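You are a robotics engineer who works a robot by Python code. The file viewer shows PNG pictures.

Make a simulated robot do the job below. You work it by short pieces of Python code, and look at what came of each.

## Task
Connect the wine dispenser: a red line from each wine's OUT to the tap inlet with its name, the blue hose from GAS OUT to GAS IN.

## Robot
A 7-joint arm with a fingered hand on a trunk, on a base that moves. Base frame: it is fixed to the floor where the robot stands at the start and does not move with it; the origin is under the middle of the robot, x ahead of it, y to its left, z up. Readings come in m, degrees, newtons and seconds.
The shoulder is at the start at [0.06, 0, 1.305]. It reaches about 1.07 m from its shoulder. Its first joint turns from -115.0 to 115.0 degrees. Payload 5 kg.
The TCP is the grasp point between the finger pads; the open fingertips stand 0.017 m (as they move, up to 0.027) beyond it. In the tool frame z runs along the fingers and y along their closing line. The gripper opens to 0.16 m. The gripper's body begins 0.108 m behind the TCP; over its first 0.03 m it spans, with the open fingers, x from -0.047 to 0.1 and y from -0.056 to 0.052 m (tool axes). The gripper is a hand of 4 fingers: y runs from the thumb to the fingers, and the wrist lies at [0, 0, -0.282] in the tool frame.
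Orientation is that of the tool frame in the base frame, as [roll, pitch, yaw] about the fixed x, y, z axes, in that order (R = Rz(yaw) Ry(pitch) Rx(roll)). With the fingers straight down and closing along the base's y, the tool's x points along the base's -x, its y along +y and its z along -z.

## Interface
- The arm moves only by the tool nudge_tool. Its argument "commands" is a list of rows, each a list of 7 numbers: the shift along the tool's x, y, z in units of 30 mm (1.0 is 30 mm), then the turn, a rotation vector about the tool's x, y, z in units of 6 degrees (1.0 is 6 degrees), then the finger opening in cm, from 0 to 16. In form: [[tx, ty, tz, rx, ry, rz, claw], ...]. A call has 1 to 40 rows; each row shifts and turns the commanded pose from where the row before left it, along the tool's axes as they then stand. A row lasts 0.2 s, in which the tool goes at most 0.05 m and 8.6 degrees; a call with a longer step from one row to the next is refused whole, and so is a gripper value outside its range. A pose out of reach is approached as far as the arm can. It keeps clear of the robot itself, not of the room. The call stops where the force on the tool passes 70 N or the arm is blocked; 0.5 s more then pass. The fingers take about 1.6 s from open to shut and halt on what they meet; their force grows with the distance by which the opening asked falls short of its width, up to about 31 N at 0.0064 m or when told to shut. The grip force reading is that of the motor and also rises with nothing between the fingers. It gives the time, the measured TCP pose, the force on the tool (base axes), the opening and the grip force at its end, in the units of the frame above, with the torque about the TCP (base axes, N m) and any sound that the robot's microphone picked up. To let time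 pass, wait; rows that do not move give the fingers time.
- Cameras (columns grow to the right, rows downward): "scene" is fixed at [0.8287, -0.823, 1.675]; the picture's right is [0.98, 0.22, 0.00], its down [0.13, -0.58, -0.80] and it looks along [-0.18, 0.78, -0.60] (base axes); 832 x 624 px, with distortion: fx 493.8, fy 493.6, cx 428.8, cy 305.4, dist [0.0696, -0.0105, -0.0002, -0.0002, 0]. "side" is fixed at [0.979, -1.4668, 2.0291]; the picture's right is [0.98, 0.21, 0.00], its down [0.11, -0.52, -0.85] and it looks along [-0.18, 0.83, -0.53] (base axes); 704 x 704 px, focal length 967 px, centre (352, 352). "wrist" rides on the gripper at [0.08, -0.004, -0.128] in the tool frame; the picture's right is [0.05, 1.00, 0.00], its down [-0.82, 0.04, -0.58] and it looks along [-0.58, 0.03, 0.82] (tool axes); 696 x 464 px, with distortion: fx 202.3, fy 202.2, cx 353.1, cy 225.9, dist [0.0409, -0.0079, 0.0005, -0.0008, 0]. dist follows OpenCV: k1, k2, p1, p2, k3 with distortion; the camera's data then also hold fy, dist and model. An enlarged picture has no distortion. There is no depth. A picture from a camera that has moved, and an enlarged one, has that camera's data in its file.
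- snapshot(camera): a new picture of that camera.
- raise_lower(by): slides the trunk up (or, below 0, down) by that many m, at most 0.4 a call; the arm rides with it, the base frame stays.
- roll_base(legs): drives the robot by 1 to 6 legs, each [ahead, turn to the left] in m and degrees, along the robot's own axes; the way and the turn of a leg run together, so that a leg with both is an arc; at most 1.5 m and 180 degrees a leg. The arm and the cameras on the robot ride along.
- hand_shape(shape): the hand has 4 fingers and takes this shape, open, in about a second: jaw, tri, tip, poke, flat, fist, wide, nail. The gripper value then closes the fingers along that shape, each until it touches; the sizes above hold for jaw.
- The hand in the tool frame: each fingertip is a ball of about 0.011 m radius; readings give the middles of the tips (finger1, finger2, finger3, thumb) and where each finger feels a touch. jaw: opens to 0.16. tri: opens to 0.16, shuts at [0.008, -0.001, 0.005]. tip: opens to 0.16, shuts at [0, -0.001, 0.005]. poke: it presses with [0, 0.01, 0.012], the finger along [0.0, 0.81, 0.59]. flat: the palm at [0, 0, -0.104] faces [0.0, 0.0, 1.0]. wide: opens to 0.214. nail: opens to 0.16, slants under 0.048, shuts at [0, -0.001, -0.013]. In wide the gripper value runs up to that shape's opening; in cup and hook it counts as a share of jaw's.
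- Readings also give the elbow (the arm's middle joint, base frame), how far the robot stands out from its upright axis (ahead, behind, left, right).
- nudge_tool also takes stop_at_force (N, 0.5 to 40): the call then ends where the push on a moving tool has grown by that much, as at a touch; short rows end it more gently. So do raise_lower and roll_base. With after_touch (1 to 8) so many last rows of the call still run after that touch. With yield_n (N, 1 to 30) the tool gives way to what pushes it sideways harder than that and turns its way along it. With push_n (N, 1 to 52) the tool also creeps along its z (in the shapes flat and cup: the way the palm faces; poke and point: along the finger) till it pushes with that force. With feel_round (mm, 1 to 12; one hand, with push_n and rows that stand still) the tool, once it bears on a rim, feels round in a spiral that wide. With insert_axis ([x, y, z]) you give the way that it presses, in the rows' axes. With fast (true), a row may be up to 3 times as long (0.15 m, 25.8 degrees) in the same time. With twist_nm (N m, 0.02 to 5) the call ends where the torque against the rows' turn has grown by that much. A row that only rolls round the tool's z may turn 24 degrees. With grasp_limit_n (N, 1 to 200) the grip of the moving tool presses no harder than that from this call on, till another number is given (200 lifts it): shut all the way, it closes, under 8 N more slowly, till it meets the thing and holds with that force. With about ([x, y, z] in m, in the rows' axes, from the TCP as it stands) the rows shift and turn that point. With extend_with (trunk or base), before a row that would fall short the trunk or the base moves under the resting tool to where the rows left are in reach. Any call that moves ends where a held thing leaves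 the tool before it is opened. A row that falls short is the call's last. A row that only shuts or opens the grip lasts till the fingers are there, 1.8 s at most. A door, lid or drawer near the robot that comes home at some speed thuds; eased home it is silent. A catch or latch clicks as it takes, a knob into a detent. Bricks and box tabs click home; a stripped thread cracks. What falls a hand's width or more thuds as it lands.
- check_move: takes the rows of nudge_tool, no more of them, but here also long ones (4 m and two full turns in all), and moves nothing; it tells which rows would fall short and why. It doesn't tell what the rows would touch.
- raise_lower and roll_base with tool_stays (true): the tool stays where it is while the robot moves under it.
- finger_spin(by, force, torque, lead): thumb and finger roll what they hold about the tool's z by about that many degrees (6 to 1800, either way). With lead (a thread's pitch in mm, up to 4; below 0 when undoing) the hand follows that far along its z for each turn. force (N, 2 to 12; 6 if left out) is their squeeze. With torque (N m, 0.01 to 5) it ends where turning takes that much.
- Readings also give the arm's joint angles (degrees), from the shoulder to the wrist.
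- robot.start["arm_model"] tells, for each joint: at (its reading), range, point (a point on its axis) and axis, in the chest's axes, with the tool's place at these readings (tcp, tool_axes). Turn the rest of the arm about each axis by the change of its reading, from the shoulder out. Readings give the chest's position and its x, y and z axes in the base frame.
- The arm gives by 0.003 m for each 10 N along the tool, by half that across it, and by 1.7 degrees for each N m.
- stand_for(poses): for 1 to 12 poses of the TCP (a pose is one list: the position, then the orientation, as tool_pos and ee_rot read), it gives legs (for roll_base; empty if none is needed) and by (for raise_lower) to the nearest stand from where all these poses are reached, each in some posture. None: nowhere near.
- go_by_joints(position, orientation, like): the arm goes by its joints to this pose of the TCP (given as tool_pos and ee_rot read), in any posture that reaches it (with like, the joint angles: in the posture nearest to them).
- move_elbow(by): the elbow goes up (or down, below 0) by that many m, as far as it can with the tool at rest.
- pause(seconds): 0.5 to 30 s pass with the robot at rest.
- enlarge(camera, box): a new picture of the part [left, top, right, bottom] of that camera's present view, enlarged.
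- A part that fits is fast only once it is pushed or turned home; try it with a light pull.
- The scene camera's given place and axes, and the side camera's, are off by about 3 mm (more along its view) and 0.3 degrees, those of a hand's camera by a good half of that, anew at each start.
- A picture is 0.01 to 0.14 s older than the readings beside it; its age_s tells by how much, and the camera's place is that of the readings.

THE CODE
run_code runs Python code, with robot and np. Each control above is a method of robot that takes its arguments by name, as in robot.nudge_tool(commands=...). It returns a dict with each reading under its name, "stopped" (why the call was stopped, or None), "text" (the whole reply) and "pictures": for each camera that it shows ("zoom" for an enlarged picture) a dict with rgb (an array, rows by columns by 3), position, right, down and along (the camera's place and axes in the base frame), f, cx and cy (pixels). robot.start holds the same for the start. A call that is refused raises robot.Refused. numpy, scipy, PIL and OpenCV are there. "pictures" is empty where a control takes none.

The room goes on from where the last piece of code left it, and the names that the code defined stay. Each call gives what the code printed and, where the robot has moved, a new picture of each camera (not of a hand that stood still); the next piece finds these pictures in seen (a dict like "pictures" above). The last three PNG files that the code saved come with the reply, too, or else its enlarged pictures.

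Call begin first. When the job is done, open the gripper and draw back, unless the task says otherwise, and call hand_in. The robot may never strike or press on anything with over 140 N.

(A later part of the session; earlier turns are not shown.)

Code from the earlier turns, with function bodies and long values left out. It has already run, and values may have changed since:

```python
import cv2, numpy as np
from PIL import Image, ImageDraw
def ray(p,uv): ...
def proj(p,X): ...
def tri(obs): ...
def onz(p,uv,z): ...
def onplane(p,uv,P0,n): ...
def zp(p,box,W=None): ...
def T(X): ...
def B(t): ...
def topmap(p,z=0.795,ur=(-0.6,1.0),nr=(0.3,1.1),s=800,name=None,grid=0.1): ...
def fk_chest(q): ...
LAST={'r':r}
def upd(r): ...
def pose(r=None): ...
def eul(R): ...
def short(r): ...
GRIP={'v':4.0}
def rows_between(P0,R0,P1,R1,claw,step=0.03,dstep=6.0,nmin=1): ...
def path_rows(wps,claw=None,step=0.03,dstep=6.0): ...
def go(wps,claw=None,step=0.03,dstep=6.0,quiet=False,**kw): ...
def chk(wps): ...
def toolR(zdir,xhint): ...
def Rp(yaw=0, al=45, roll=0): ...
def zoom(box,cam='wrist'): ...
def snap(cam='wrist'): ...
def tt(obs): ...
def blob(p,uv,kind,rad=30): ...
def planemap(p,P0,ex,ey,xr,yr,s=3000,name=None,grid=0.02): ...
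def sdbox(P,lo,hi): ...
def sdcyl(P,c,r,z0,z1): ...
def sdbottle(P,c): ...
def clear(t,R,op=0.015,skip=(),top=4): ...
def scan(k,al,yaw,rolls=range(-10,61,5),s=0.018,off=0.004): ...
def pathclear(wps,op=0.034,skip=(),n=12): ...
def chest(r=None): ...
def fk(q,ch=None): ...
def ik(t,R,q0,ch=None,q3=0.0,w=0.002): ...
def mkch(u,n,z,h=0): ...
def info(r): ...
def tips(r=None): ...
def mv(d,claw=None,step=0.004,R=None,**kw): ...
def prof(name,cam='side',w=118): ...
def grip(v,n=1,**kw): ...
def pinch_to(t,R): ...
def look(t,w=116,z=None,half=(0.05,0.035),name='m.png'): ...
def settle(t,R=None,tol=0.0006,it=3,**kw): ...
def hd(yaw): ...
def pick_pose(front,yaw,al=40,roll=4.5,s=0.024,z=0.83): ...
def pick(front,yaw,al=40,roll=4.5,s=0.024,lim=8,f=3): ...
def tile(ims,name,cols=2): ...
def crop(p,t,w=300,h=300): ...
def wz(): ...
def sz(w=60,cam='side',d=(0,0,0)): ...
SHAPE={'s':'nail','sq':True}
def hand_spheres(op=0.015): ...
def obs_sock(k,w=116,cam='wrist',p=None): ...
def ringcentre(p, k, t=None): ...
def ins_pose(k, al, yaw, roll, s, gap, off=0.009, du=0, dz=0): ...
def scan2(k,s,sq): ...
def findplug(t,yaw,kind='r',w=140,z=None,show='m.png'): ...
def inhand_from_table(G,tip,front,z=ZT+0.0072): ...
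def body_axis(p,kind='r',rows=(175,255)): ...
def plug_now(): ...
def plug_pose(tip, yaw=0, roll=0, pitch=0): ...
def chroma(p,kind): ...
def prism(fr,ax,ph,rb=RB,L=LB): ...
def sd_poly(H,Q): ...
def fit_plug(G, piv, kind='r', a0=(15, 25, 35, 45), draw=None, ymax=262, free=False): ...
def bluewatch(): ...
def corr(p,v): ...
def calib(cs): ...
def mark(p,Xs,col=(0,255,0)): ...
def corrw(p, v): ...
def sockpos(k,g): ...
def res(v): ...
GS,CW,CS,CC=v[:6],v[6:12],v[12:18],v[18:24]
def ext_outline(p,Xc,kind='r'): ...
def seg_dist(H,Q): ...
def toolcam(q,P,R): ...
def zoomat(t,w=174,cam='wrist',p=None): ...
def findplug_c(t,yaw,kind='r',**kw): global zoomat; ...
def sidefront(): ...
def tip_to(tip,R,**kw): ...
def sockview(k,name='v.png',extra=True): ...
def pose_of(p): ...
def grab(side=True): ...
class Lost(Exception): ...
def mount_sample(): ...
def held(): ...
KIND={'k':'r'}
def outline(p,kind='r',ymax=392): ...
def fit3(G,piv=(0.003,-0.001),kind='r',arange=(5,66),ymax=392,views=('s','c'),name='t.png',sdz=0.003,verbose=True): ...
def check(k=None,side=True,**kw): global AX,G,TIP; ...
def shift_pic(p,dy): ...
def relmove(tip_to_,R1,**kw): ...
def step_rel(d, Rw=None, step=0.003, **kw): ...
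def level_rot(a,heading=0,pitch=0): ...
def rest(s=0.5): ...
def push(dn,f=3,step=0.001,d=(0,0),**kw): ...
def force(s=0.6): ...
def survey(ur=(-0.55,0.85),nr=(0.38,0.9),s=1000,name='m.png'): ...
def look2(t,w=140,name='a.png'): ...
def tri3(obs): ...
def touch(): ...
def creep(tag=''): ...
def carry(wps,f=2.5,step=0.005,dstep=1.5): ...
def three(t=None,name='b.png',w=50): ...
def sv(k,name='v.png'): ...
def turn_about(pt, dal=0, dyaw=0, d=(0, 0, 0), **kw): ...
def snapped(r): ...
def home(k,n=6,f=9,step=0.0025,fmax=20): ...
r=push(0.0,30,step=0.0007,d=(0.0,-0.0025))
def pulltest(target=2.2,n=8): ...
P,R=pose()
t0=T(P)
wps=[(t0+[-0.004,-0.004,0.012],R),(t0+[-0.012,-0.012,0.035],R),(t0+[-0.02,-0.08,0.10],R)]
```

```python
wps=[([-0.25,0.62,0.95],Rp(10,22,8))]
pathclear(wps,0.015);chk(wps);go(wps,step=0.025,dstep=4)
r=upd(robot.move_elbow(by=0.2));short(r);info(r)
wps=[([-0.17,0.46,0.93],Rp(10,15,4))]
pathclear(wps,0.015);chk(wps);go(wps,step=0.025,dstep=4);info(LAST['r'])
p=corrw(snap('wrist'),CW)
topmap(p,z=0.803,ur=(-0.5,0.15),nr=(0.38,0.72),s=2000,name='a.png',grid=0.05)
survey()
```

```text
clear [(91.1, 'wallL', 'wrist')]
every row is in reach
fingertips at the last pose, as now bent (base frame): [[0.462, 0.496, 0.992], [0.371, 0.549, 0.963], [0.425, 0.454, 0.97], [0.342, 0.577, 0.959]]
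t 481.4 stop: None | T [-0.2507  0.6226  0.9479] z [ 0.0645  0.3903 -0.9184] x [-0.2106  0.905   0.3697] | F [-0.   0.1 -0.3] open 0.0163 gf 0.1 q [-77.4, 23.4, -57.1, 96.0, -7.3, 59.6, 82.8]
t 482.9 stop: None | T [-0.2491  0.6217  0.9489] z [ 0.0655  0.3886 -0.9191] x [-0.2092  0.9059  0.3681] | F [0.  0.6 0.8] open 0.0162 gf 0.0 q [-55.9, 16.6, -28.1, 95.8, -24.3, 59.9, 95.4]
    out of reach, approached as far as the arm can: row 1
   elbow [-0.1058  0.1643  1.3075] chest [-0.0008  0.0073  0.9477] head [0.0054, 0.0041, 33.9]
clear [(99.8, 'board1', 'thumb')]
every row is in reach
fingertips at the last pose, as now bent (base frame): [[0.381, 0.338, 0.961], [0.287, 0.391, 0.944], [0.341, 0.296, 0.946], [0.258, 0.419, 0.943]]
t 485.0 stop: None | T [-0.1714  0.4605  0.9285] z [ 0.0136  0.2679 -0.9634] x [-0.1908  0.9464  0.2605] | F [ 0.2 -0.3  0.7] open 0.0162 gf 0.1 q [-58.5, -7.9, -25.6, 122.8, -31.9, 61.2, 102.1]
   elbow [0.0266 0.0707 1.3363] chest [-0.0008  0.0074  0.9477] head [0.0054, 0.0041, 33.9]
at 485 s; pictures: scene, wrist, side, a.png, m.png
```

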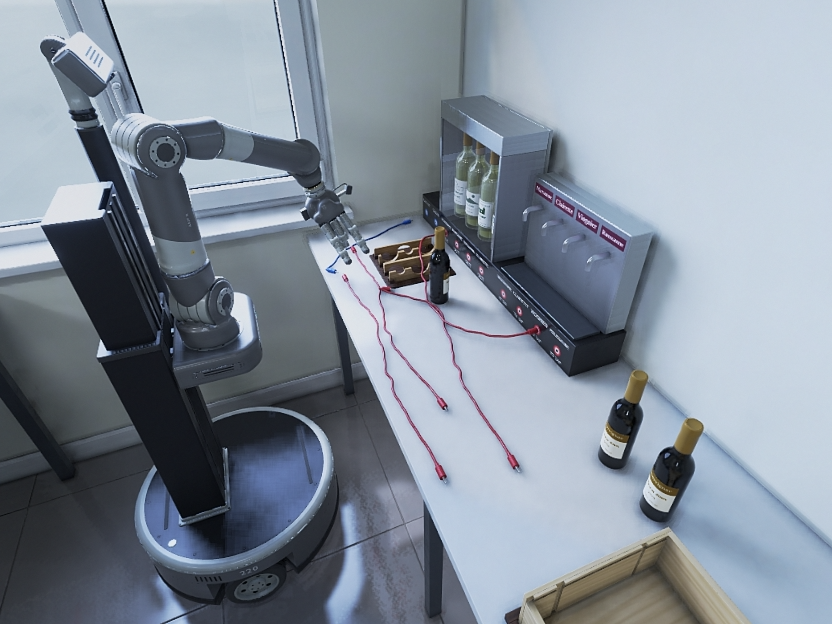

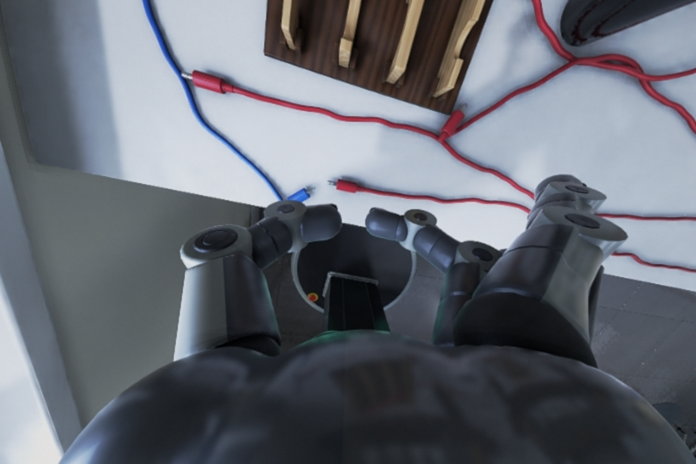

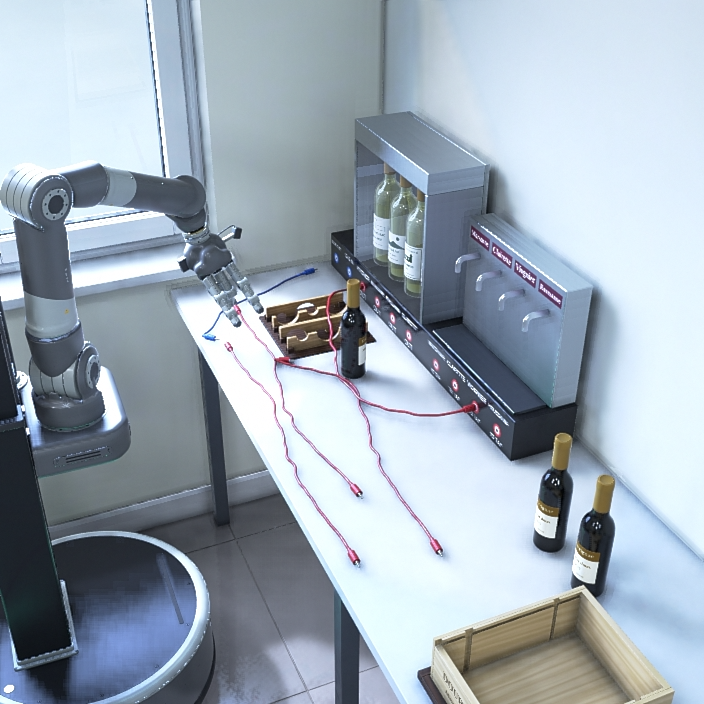

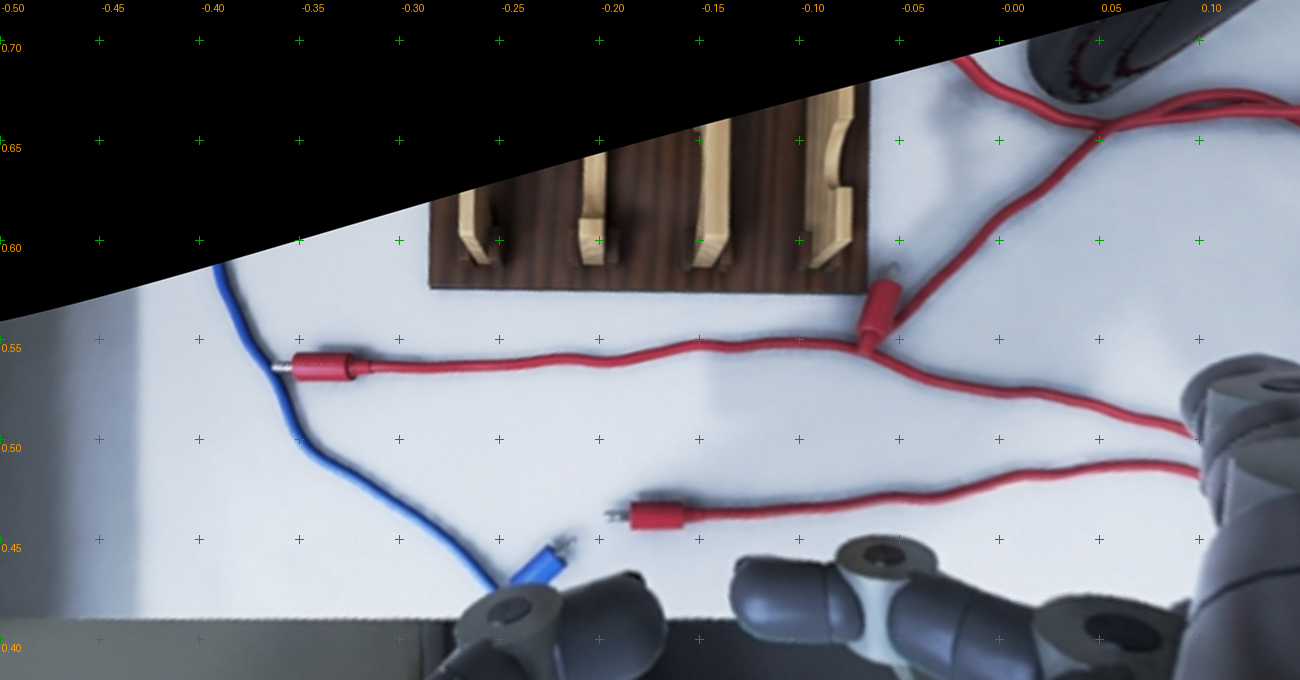

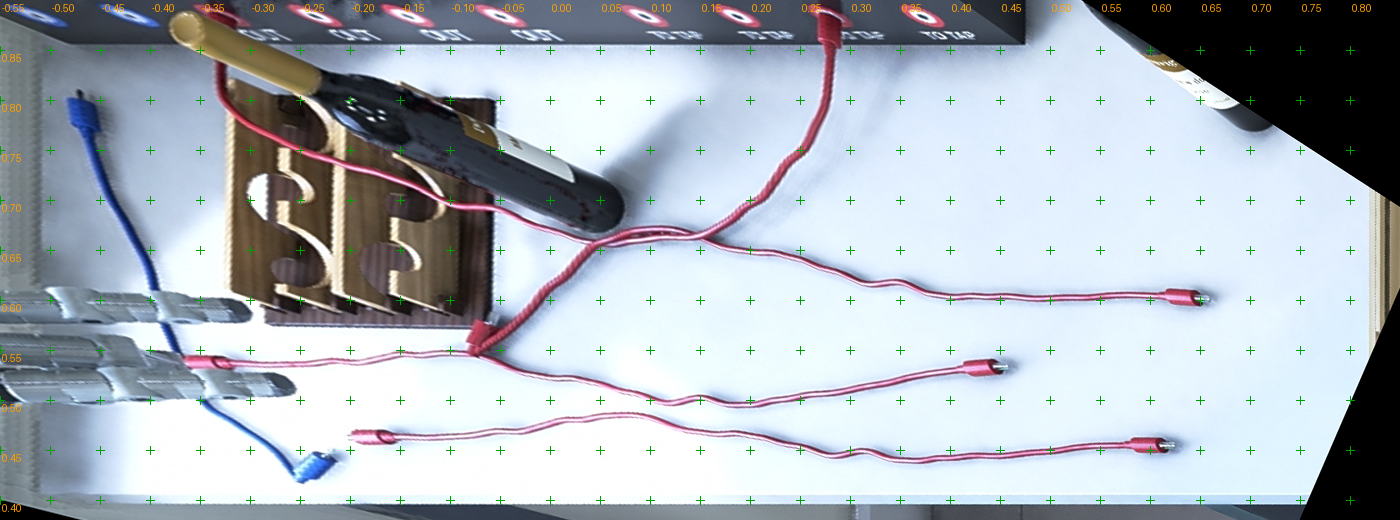

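```python
a=zoomat([-0.06,0.565,0.806],116);b=zoomat([-0.235,0.44,0.806],116);c=zoomat([0.08,0.66,0.803],140)
d=zoomat([-0.06,0.565,0.806],45,'scene');e=zoomat([-0.24,0.43,0.806],45,'scene');f_=zoomat([0.1,0.66,0.803],80,'scene')
tile([a,b,c],'a.png',3)
tile([Image.fromarray(x['rgb']).resize((666,500)) for x in (d,e,f_)],'b.png',3)
```

```text
at 485 s; pictures: b.png
```

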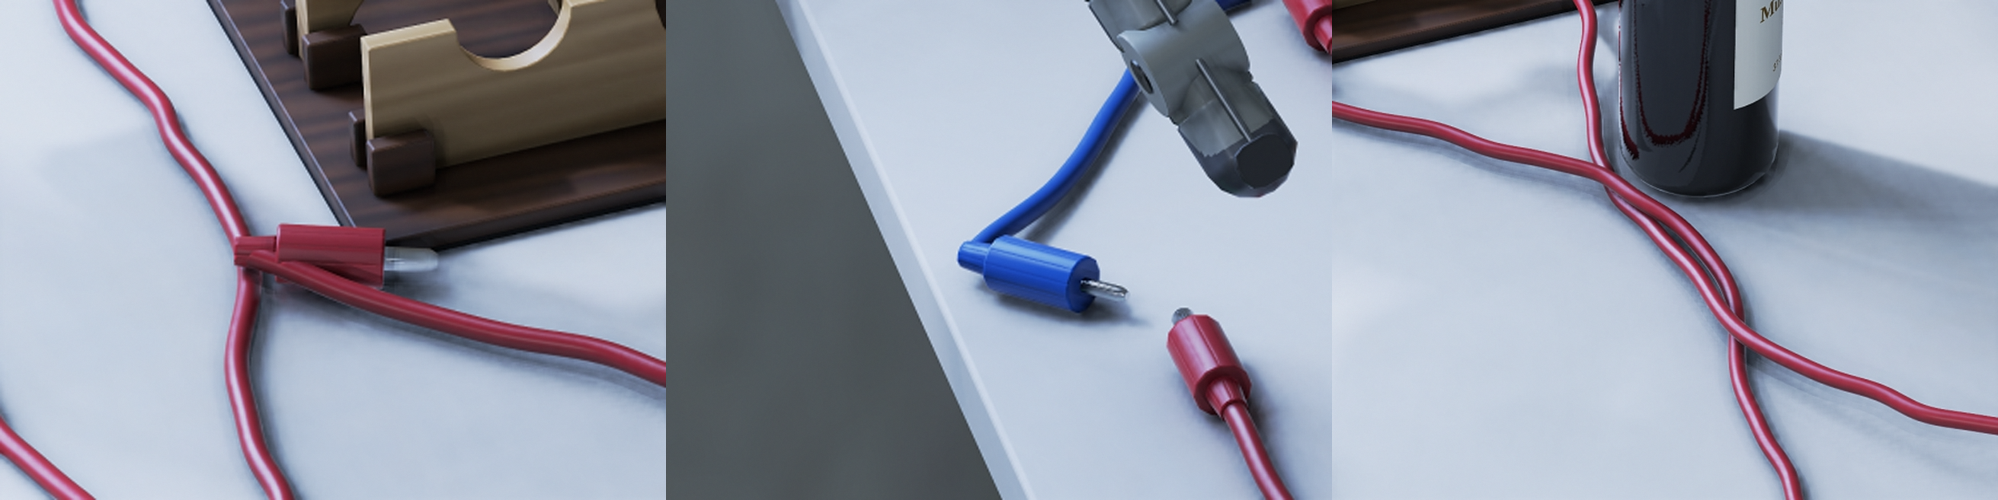

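```python
KIND['k']='b'
wps=[([-0.30,0.60,0.94],Rp(15,12,3)),([-0.42,0.70,0.88],Rp(15,12,3))]
pathclear(wps,0.016);chk(wps);go(wps,step=0.02,dstep=4);info(LAST['r'])
p=corrw(snap('wrist'),CW)
topmap(p,z=0.803,ur=(-0.56,-0.26),nr=(0.60,0.88),s=3000,name='a.png',grid=0.02)
fr,yw=findplug_c([-0.465,0.785],15,'b',show='m.png')
```

```text
clear [(96.6, 'board1', 'f2'), (34.2, 'wallL', 'thumb')]
every row is in reach
fingertips at the last pose, as now bent (base frame): [[0.44, 0.688, 0.908], [0.342, 0.733, 0.893], [0.403, 0.643, 0.896], [0.311, 0.759, 0.892]]
t 489.2 stop: None | T [-0.4184  0.7013  0.8821] z [ 0.0085  0.2068 -0.9783] x [-0.2587  0.9455  0.1977] | F [-0.7  0.2  0.7] open 0.0162 gf 0.2 q [-46.6, 50.5, -20.8, 48.5, -15.9, 87.0, 80.6]
   elbow [-0.2171  0.3068  1.1624] chest [-0.0006  0.0071  0.9477] head [0.0054, 0.0041, 33.9]
plug front [-0.4636  0.7957] yaw 10.6 len 26.3 width 14.2
at 489 s; pictures: scene, wrist, side, a.png, m.png
```

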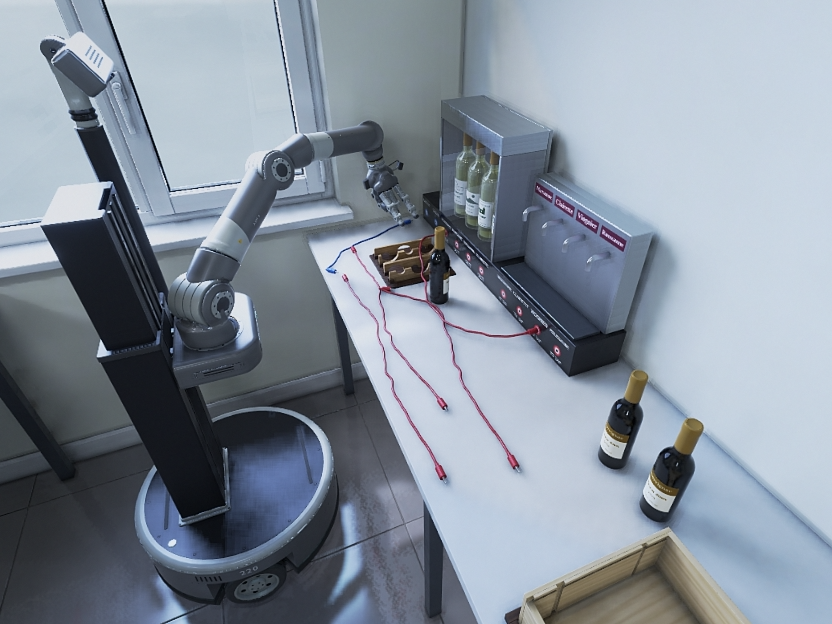

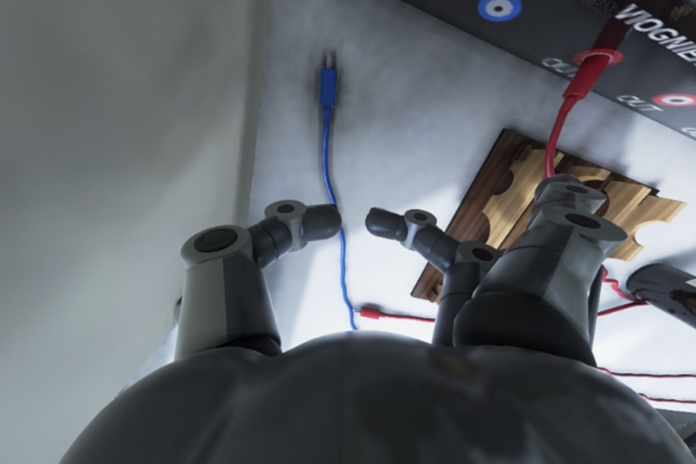

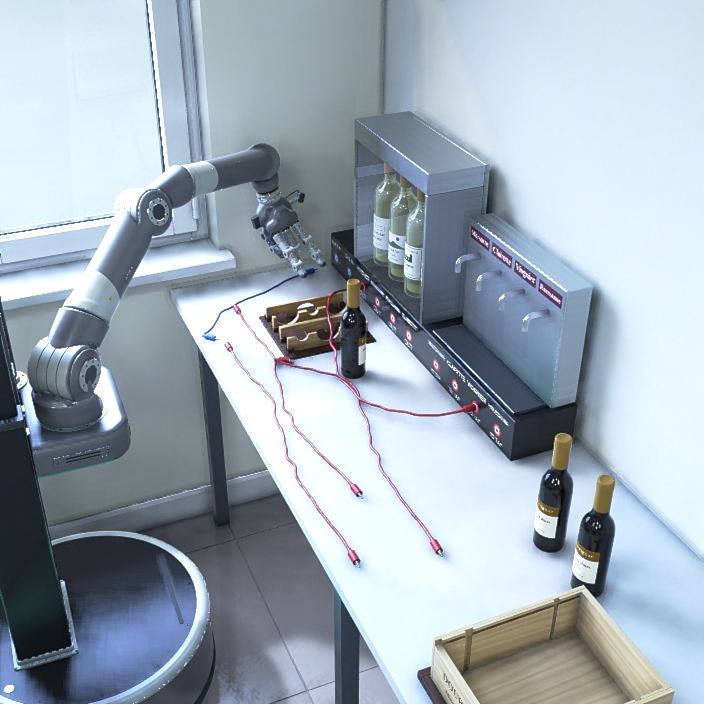

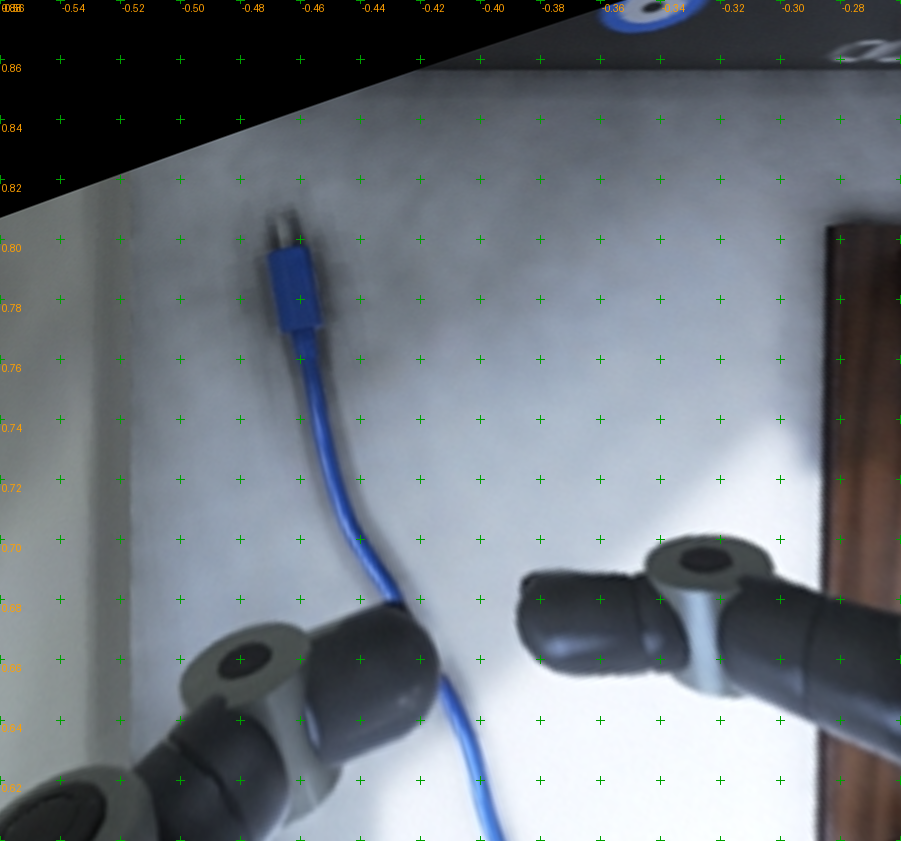

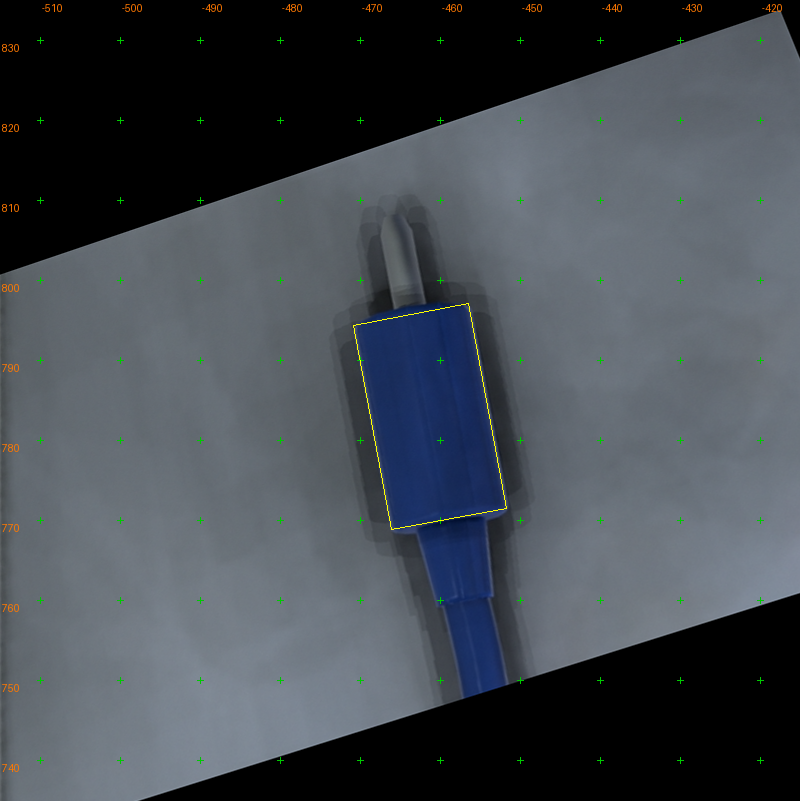

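```python
R=Rp(22,10,4);t=np.array([-0.4385,0.699,0.8015])
print(clear(t,R,0.014))
go([(t+[0,0,0.025],R)],claw=1.4,step=0.012,dstep=3,quiet=True,stop_at_force=4)
r=go([(t+[0,0,0.008],R)],step=0.003,stop_at_force=3)
a_=zoom([273,140,429,244])
r=mv([0,0,-0.012],step=0.001,stop_at_force=2);print(tips())
r=grip(0,3,grasp_limit_n=3)
b_=zoom([273,140,429,244]);tile([a_,b_],'a.png',2)
```

```text
[(3.0, 'table', 'thumb'), (16.7, 'plate', 'f3'), (18.8, 'wallL', 'thumb'), (40.4, 'board1', 'f3')]
t 493.7 stop: None | T [-0.4385  0.6978  0.8071] z [-0.0028  0.1813 -0.9834] x [-0.3836  0.908   0.1685] | F [0.1 0.2 0. ] open 0.0128 gf 0.0 q [-46.3, 54.9, -17.8, 50.3, -13.5, 79.9, 77.4]
t 496.2 stop: stopped in row 10: the force on the tool changed by as much as was asked; the commanded pose now lies on the row's line, as far along as the tool got | T [-0.4373  0.6965  0.8003] z [-0.0028  0.1813 -0.9834] x [-0.3836  0.908   0.1685] | F [-0.7  0.2 -0.4] open 0.0135 gf 0.2 q [-46.3, 55.1, -17.6, 51.1, -13.1, 78.8, 77.8]
    stopped in row 10: the force on the tool changed by as much as was asked; the commanded pose now lies on the row's line, as far along as the tool got
[[-0.3353  0.7679  0.8257]
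 [-0.4213  0.7015  0.8125]
 [-0.3113  0.7138  0.8171]
 [-0.4556  0.6862  0.8129]]
t 497.7 stop: None | T [-0.4395  0.698   0.8006] z [-0.0028  0.1813 -0.9834] x [-0.3836  0.908   0.1685] | F [ 0.3 -0.2  1.7] open 0.0 gf 3.3 q [-46.3, 55.0, -17.7, 51.1, -13.1, 78.8, 77.8]
    mean force: [-0.16, -0.13, 1.05]
at 498 s; pictures: scene, wrist, side, a.png
```

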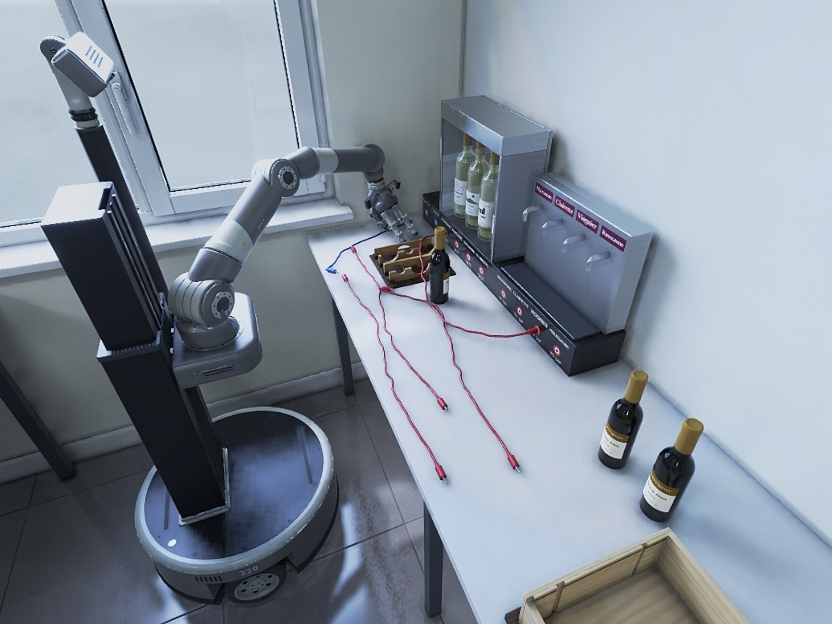

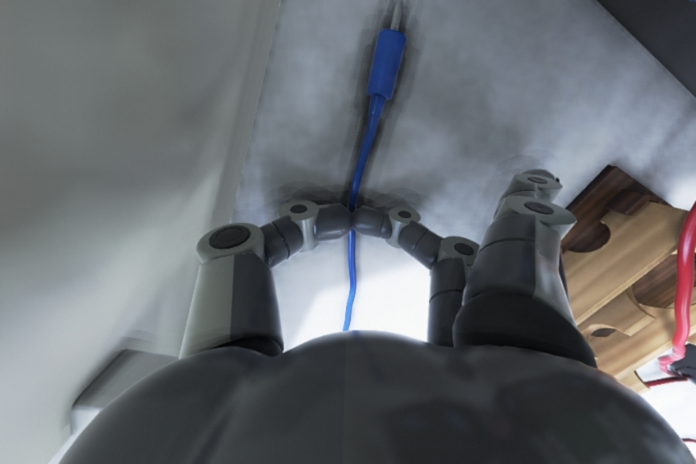

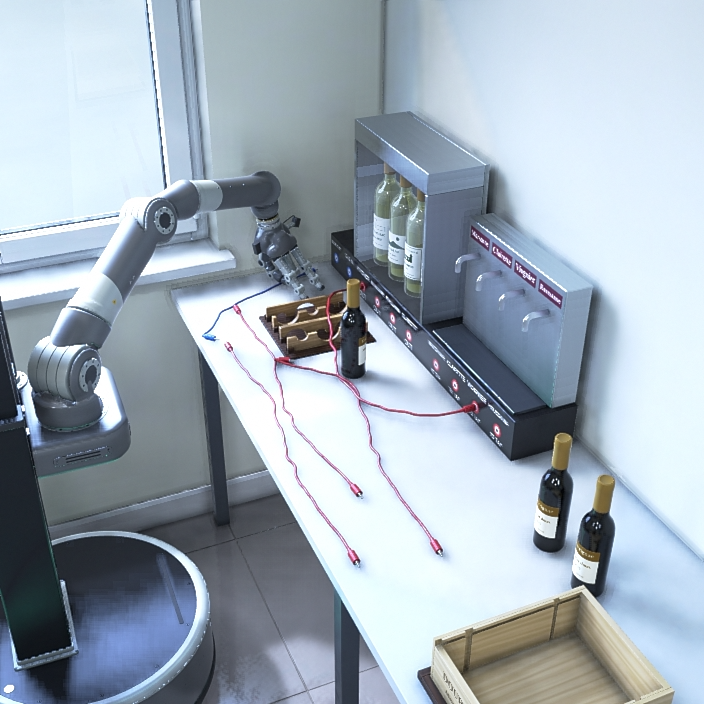

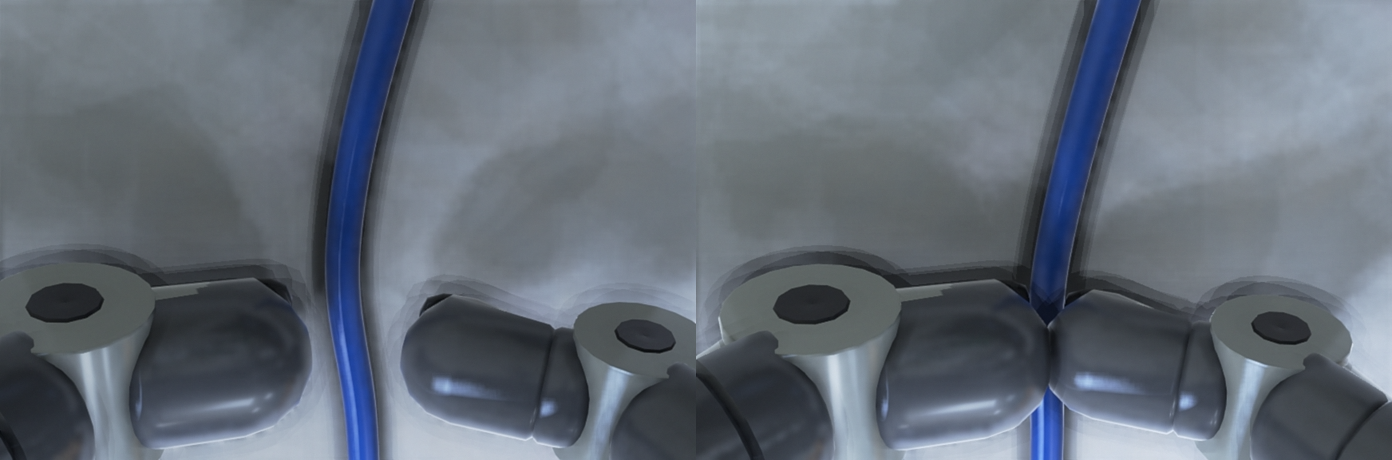

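```python
bluewatch()
r=mv([0.019,0.010,0.0003],step=0.002,stop_at_force=3);bluewatch()
grip(1.4,3)
go([([-0.425,0.72,0.83],None),([-0.43,0.755,0.86],Rp(10,18,4))],step=0.008,dstep=3)
fr,yw=findplug_c([-0.44,0.79],10,'b',show='m.png');bluewatch()
```

```text
blue free plug [-0.2275  0.4263  0.8065]
t 500.2 stop: None | T [-0.4189  0.7063  0.8021] z [ 0.0057  0.1808 -0.9835] x [-0.3806  0.9099  0.165 ] | F [0.2 0.4 1.2] open 0.0 gf 2.8 q [-45.1, 54.4, -17.8, 52.2, -13.1, 78.4, 76.5]
    touch: [-, -, [-0.0318, 0.1101, 0.0047], -]
blue free plug [-0.228   0.427   0.8065]
t 501.6 stop: None | T [-0.4193  0.7065  0.8022] z [ 0.0018  0.181  -0.9835] x [-0.3805  0.9096  0.1668] | F [-0.8  0.7 -0.1] open 0.0137 gf 0.0 q [-45.0, 54.2, -17.7, 52.3, -12.9, 78.2, 76.5]
    mean force: [0.01, 0.05, 0.18]
t 504.0 stop: None | T [-0.4309  0.7561  0.8596] z [ 0.0138  0.3136 -0.9494] x [-0.1866  0.9337  0.3057] | F [ 1.  -0.7 -0.9] open 0.0138 gf 0.0 q [-44.9, 58.3, -22.5, 38.3, -15.1, 83.3, 87.2]
plug front [-0.4411  0.8048] yaw 9.6 len 25.8 width 14.0
blue free plug [-0.228   0.427   0.8065]
at 504 s; pictures: scene, wrist, side, m.png
```

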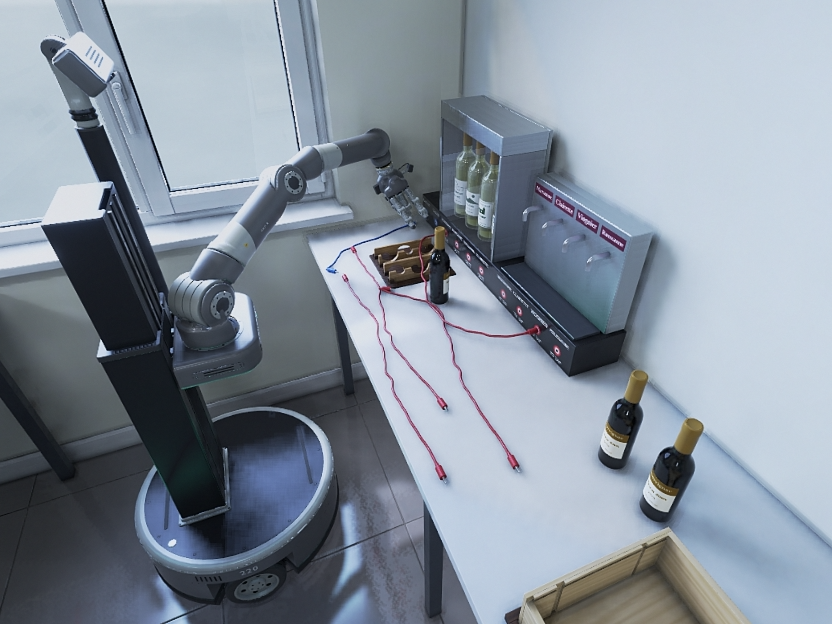

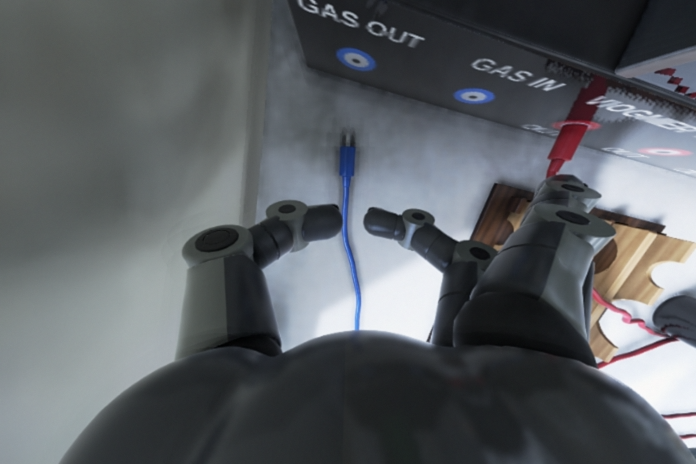

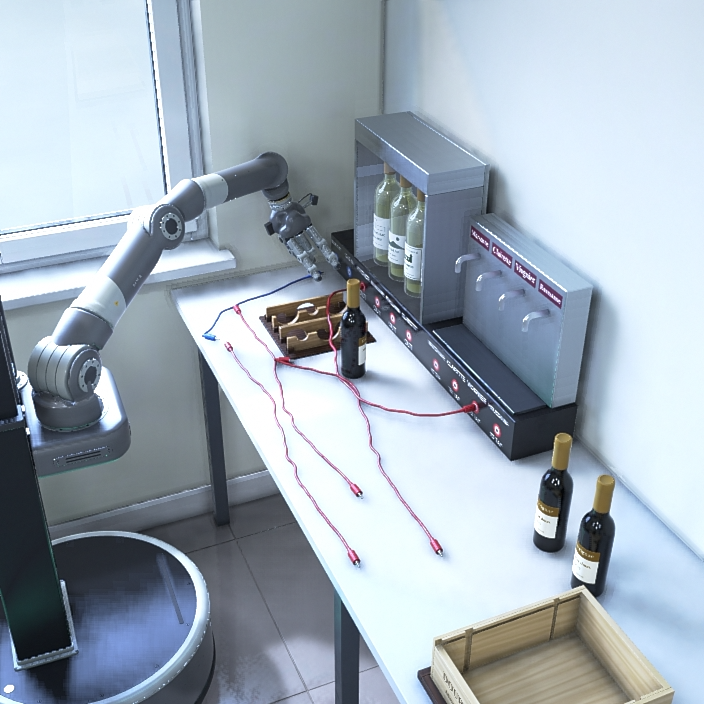

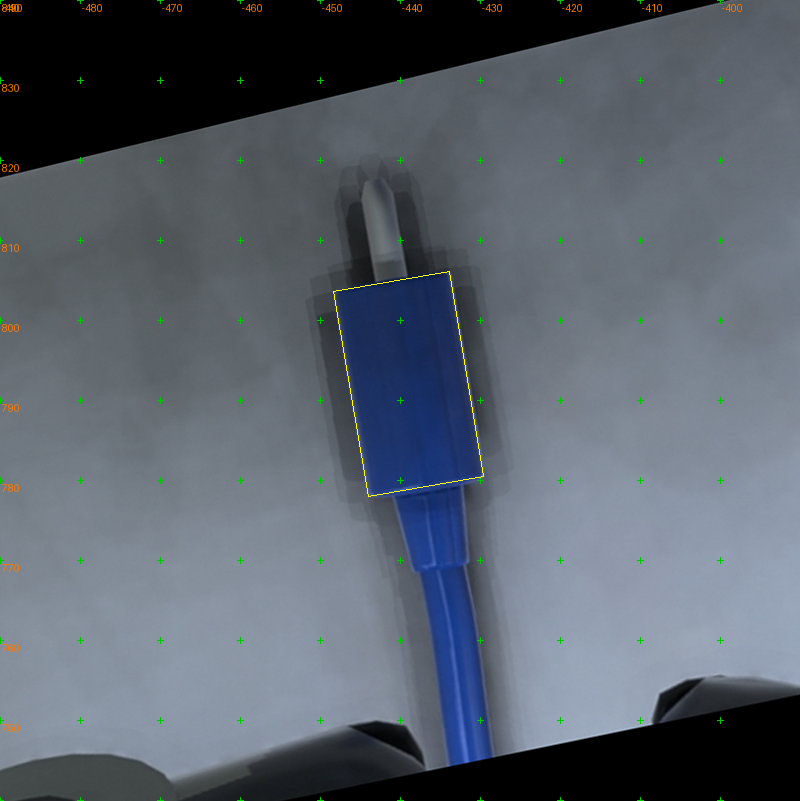

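```python
r=upd(robot.roll_base(legs=[[0.09,0]],tool_stays=True));short(r);info(r)
def set_down(fr,yw,al=20,roll=3.5,s=0.038,kind='r',op=1.2,remeasure=True):
    t,R=pick_pose(fr,yw,al,roll,s,0.832)
    print('clear at table',clear(pick_pose(fr,yw,al,roll,s,0.814)[0],R,op/100,skip=('table',),top=3))
    r=go([(t,R)],claw=op,step=0.008,dstep=3,quiet=True,stop_at_force=4)
    if r['stopped']: raise Lost('bumped')
    if remeasure:
        rest();o=findplug_c(np.array(fr)-hd(yw)[:2]*0.013,yw,kind,show=None,w=116)
        if o is not None and np.linalg.norm(o[0]-fr)<0.005: fr,yw=o
    P,R0=pose();t,R=pick_pose(fr,yw,al,roll,s,0.821)
    r=go([(t,R)],step=0.003,dstep=2,quiet=True,stop_at_force=3)
    if r['stopped']: raise Lost('bumped')
    r=mv([0,0,-0.012],step=0.001,stop_at_force=2.5);print(tips());force()
    a_=zoom([273,140,429,244]);Image.fromarray(a_['rgb']).save('a.png');return fr,yw
fr,yw=set_down(fr,yw,20,3.5,0.038,'b')
```

```text
t 506.5 stop: None | T [-0.4311  0.7586  0.8589] z [ 0.0127  0.3137 -0.9494] x [-0.1898  0.933   0.3057] | F [-0.2  0.   0. ] open 0.0138 gf 0.1 q [-55.3, 43.4, -23.6, 66.5, -13.8, 68.5, 96.6]
   elbow [-0.2247  0.3451  1.2037] chest [0.0019 0.1002 0.9474] head [0.0873, 0.0593, 33.9]
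clear at table [(8.2, 'plate', 'f3'), (20.6, 'wallL', 'thumb'), (30.7, 'panel', 'f1')]
plug front [-0.4424  0.8057] yaw 9.7 len 25.6 width 14.0
t 513.2 stop: stopped in row 12: the force on the tool changed by as much as was asked; the commanded pose now lies on the row's line, as far along as the tool got | T [-0.4376  0.7728  0.8025] z [-0.0034  0.3468 -0.9379] x [-0.1745  0.9234  0.342 ] | F [ 0.2 -0.1  1.4] open 0.0122 gf 0.1 q [-55.0, 47.3, -23.1, 69.0, -10.4, 58.6, 101.2]
    touch: [-, -, -, [-0.0082, -0.0201, -0.0033]] | stopped in row 12: the force on the tool changed by as much as was asked; the commanded pose now lies on the row's line, as far along as the tool got
[[-0.3192  0.8158  0.8342]
 [-0.4212  0.7717  0.8146]
 [-0.3095  0.7602  0.8135]
 [-0.4549  0.7651  0.8148]]
   at [-0.4376  0.7727  0.8026] mean F [ 0.4 -0.1  1.5] torque [-0.    0.06  0.01] gf 0.1 ['touch: [-, -, -, [-0.0079, -0.0195, -0.0015]]']
at 514 s; pictures: scene, wrist, side, a.png
```

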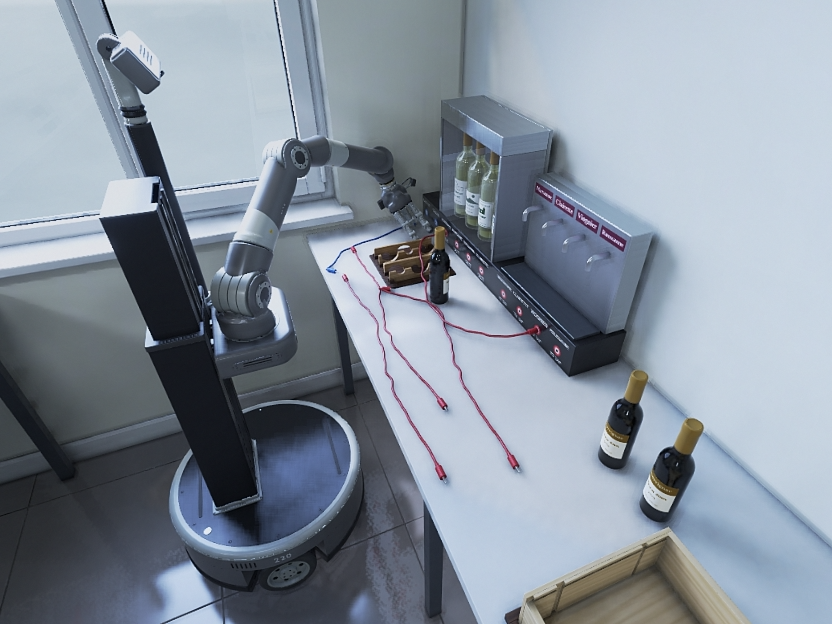

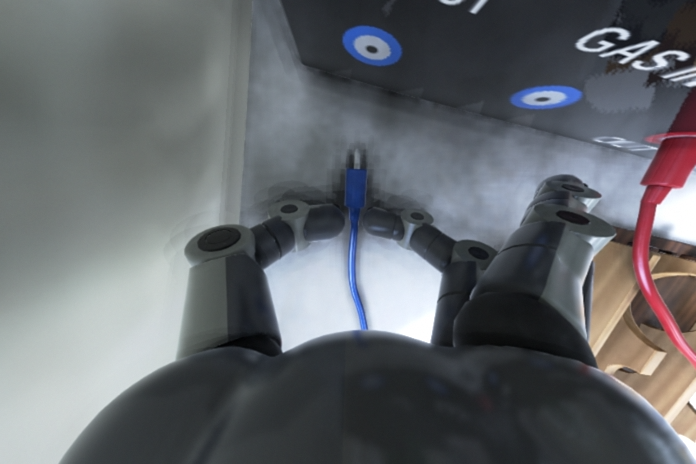

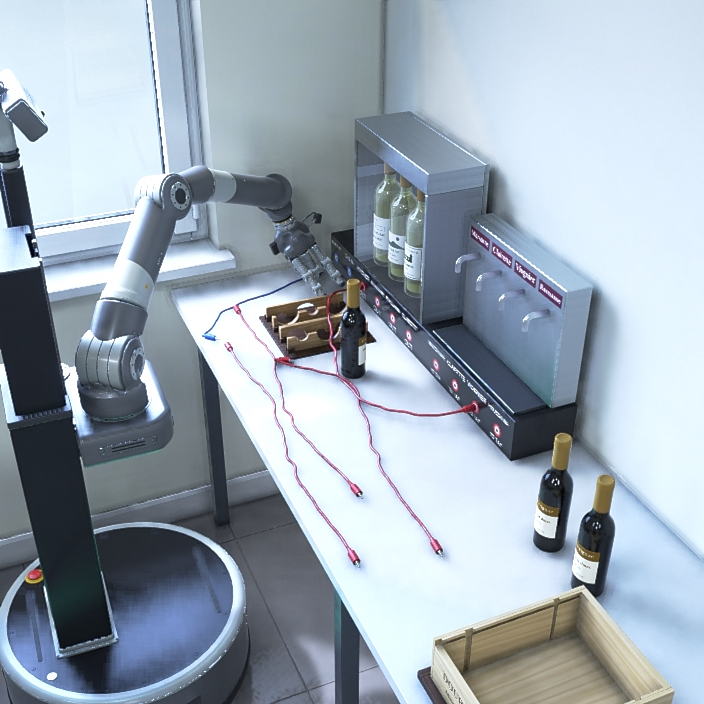

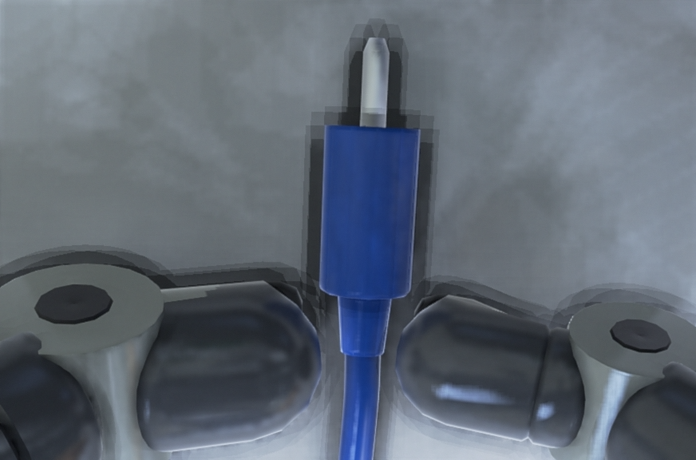

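```python
P,R=pose()
def tmove(v,f=4,step=0.001,**kw):
    # shift by v (table axes) from the commanded pose
    P,R=pose();w=R.T@B(np.array(v,float));n=int(max(1,np.ceil(np.linalg.norm(w)/step)))
    r=upd(robot.nudge_tool(commands=[[float(x) for x in w/n/0.03]+[0,0,0,GRIP['v']]]*n,stop_at_force=f,**kw))
    if r['stopped']: short(r)
    return r
tmove(-hd(yw)*0.0024+hd(yw-90)*0.001);force()
a_=zoom([273,140,429,244])
r=grip(0,3,grasp_limit_n=3);print(r['fingertips'])
b_=zoom([273,140,429,244])
tmove([0,0,0.012],step=0.002);force()
c_=zoom([273,140,429,244]);tile([Image.fromarray(x['rgb']).crop((100,0,600,464)) for x in (a_,b_,c_)],'a.png',3)
```

```text
at [-0.4349  0.7699  0.8028] mean F [0.  0.2 1. ] torque [0.   0.   0.03] gf 0.1 []
t 517.0 stop: None | T [-0.4332  0.7694  0.8026] z [ 0.0076  0.3447 -0.9387] x [-0.1893  0.9222  0.3371] | F [ 2.3 -1.   2. ] open 0.0 gf 2.8 q [-55.3, 46.9, -23.3, 69.4, -11.1, 59.3, 100.6]
    mean force: [0.23, -0.36, 0.6] | touch: [-, [0.0019, 0.0016, -0.0059], [-0.0328, 0.1164, -0.0004], [0.0046, -0.005, -0.006]]
[[0.0294, 0.1101, -0.0047], [0.0004, 0.0104, -0.0115], [-0.0309, 0.1163, -0.0071], [-0.0006, -0.0147, -0.0137]]
   at [-0.4349  0.7695  0.8143] mean F [-0.1  0.2 -0.3] torque [0.   0.   0.01] gf 3.1 ['touch: [-, [0.0021, 0.0024, -0.0068], -, [0.003, -0.0043, -0.0057]]']
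at 519 s; pictures: scene, wrist, side, a.png
```

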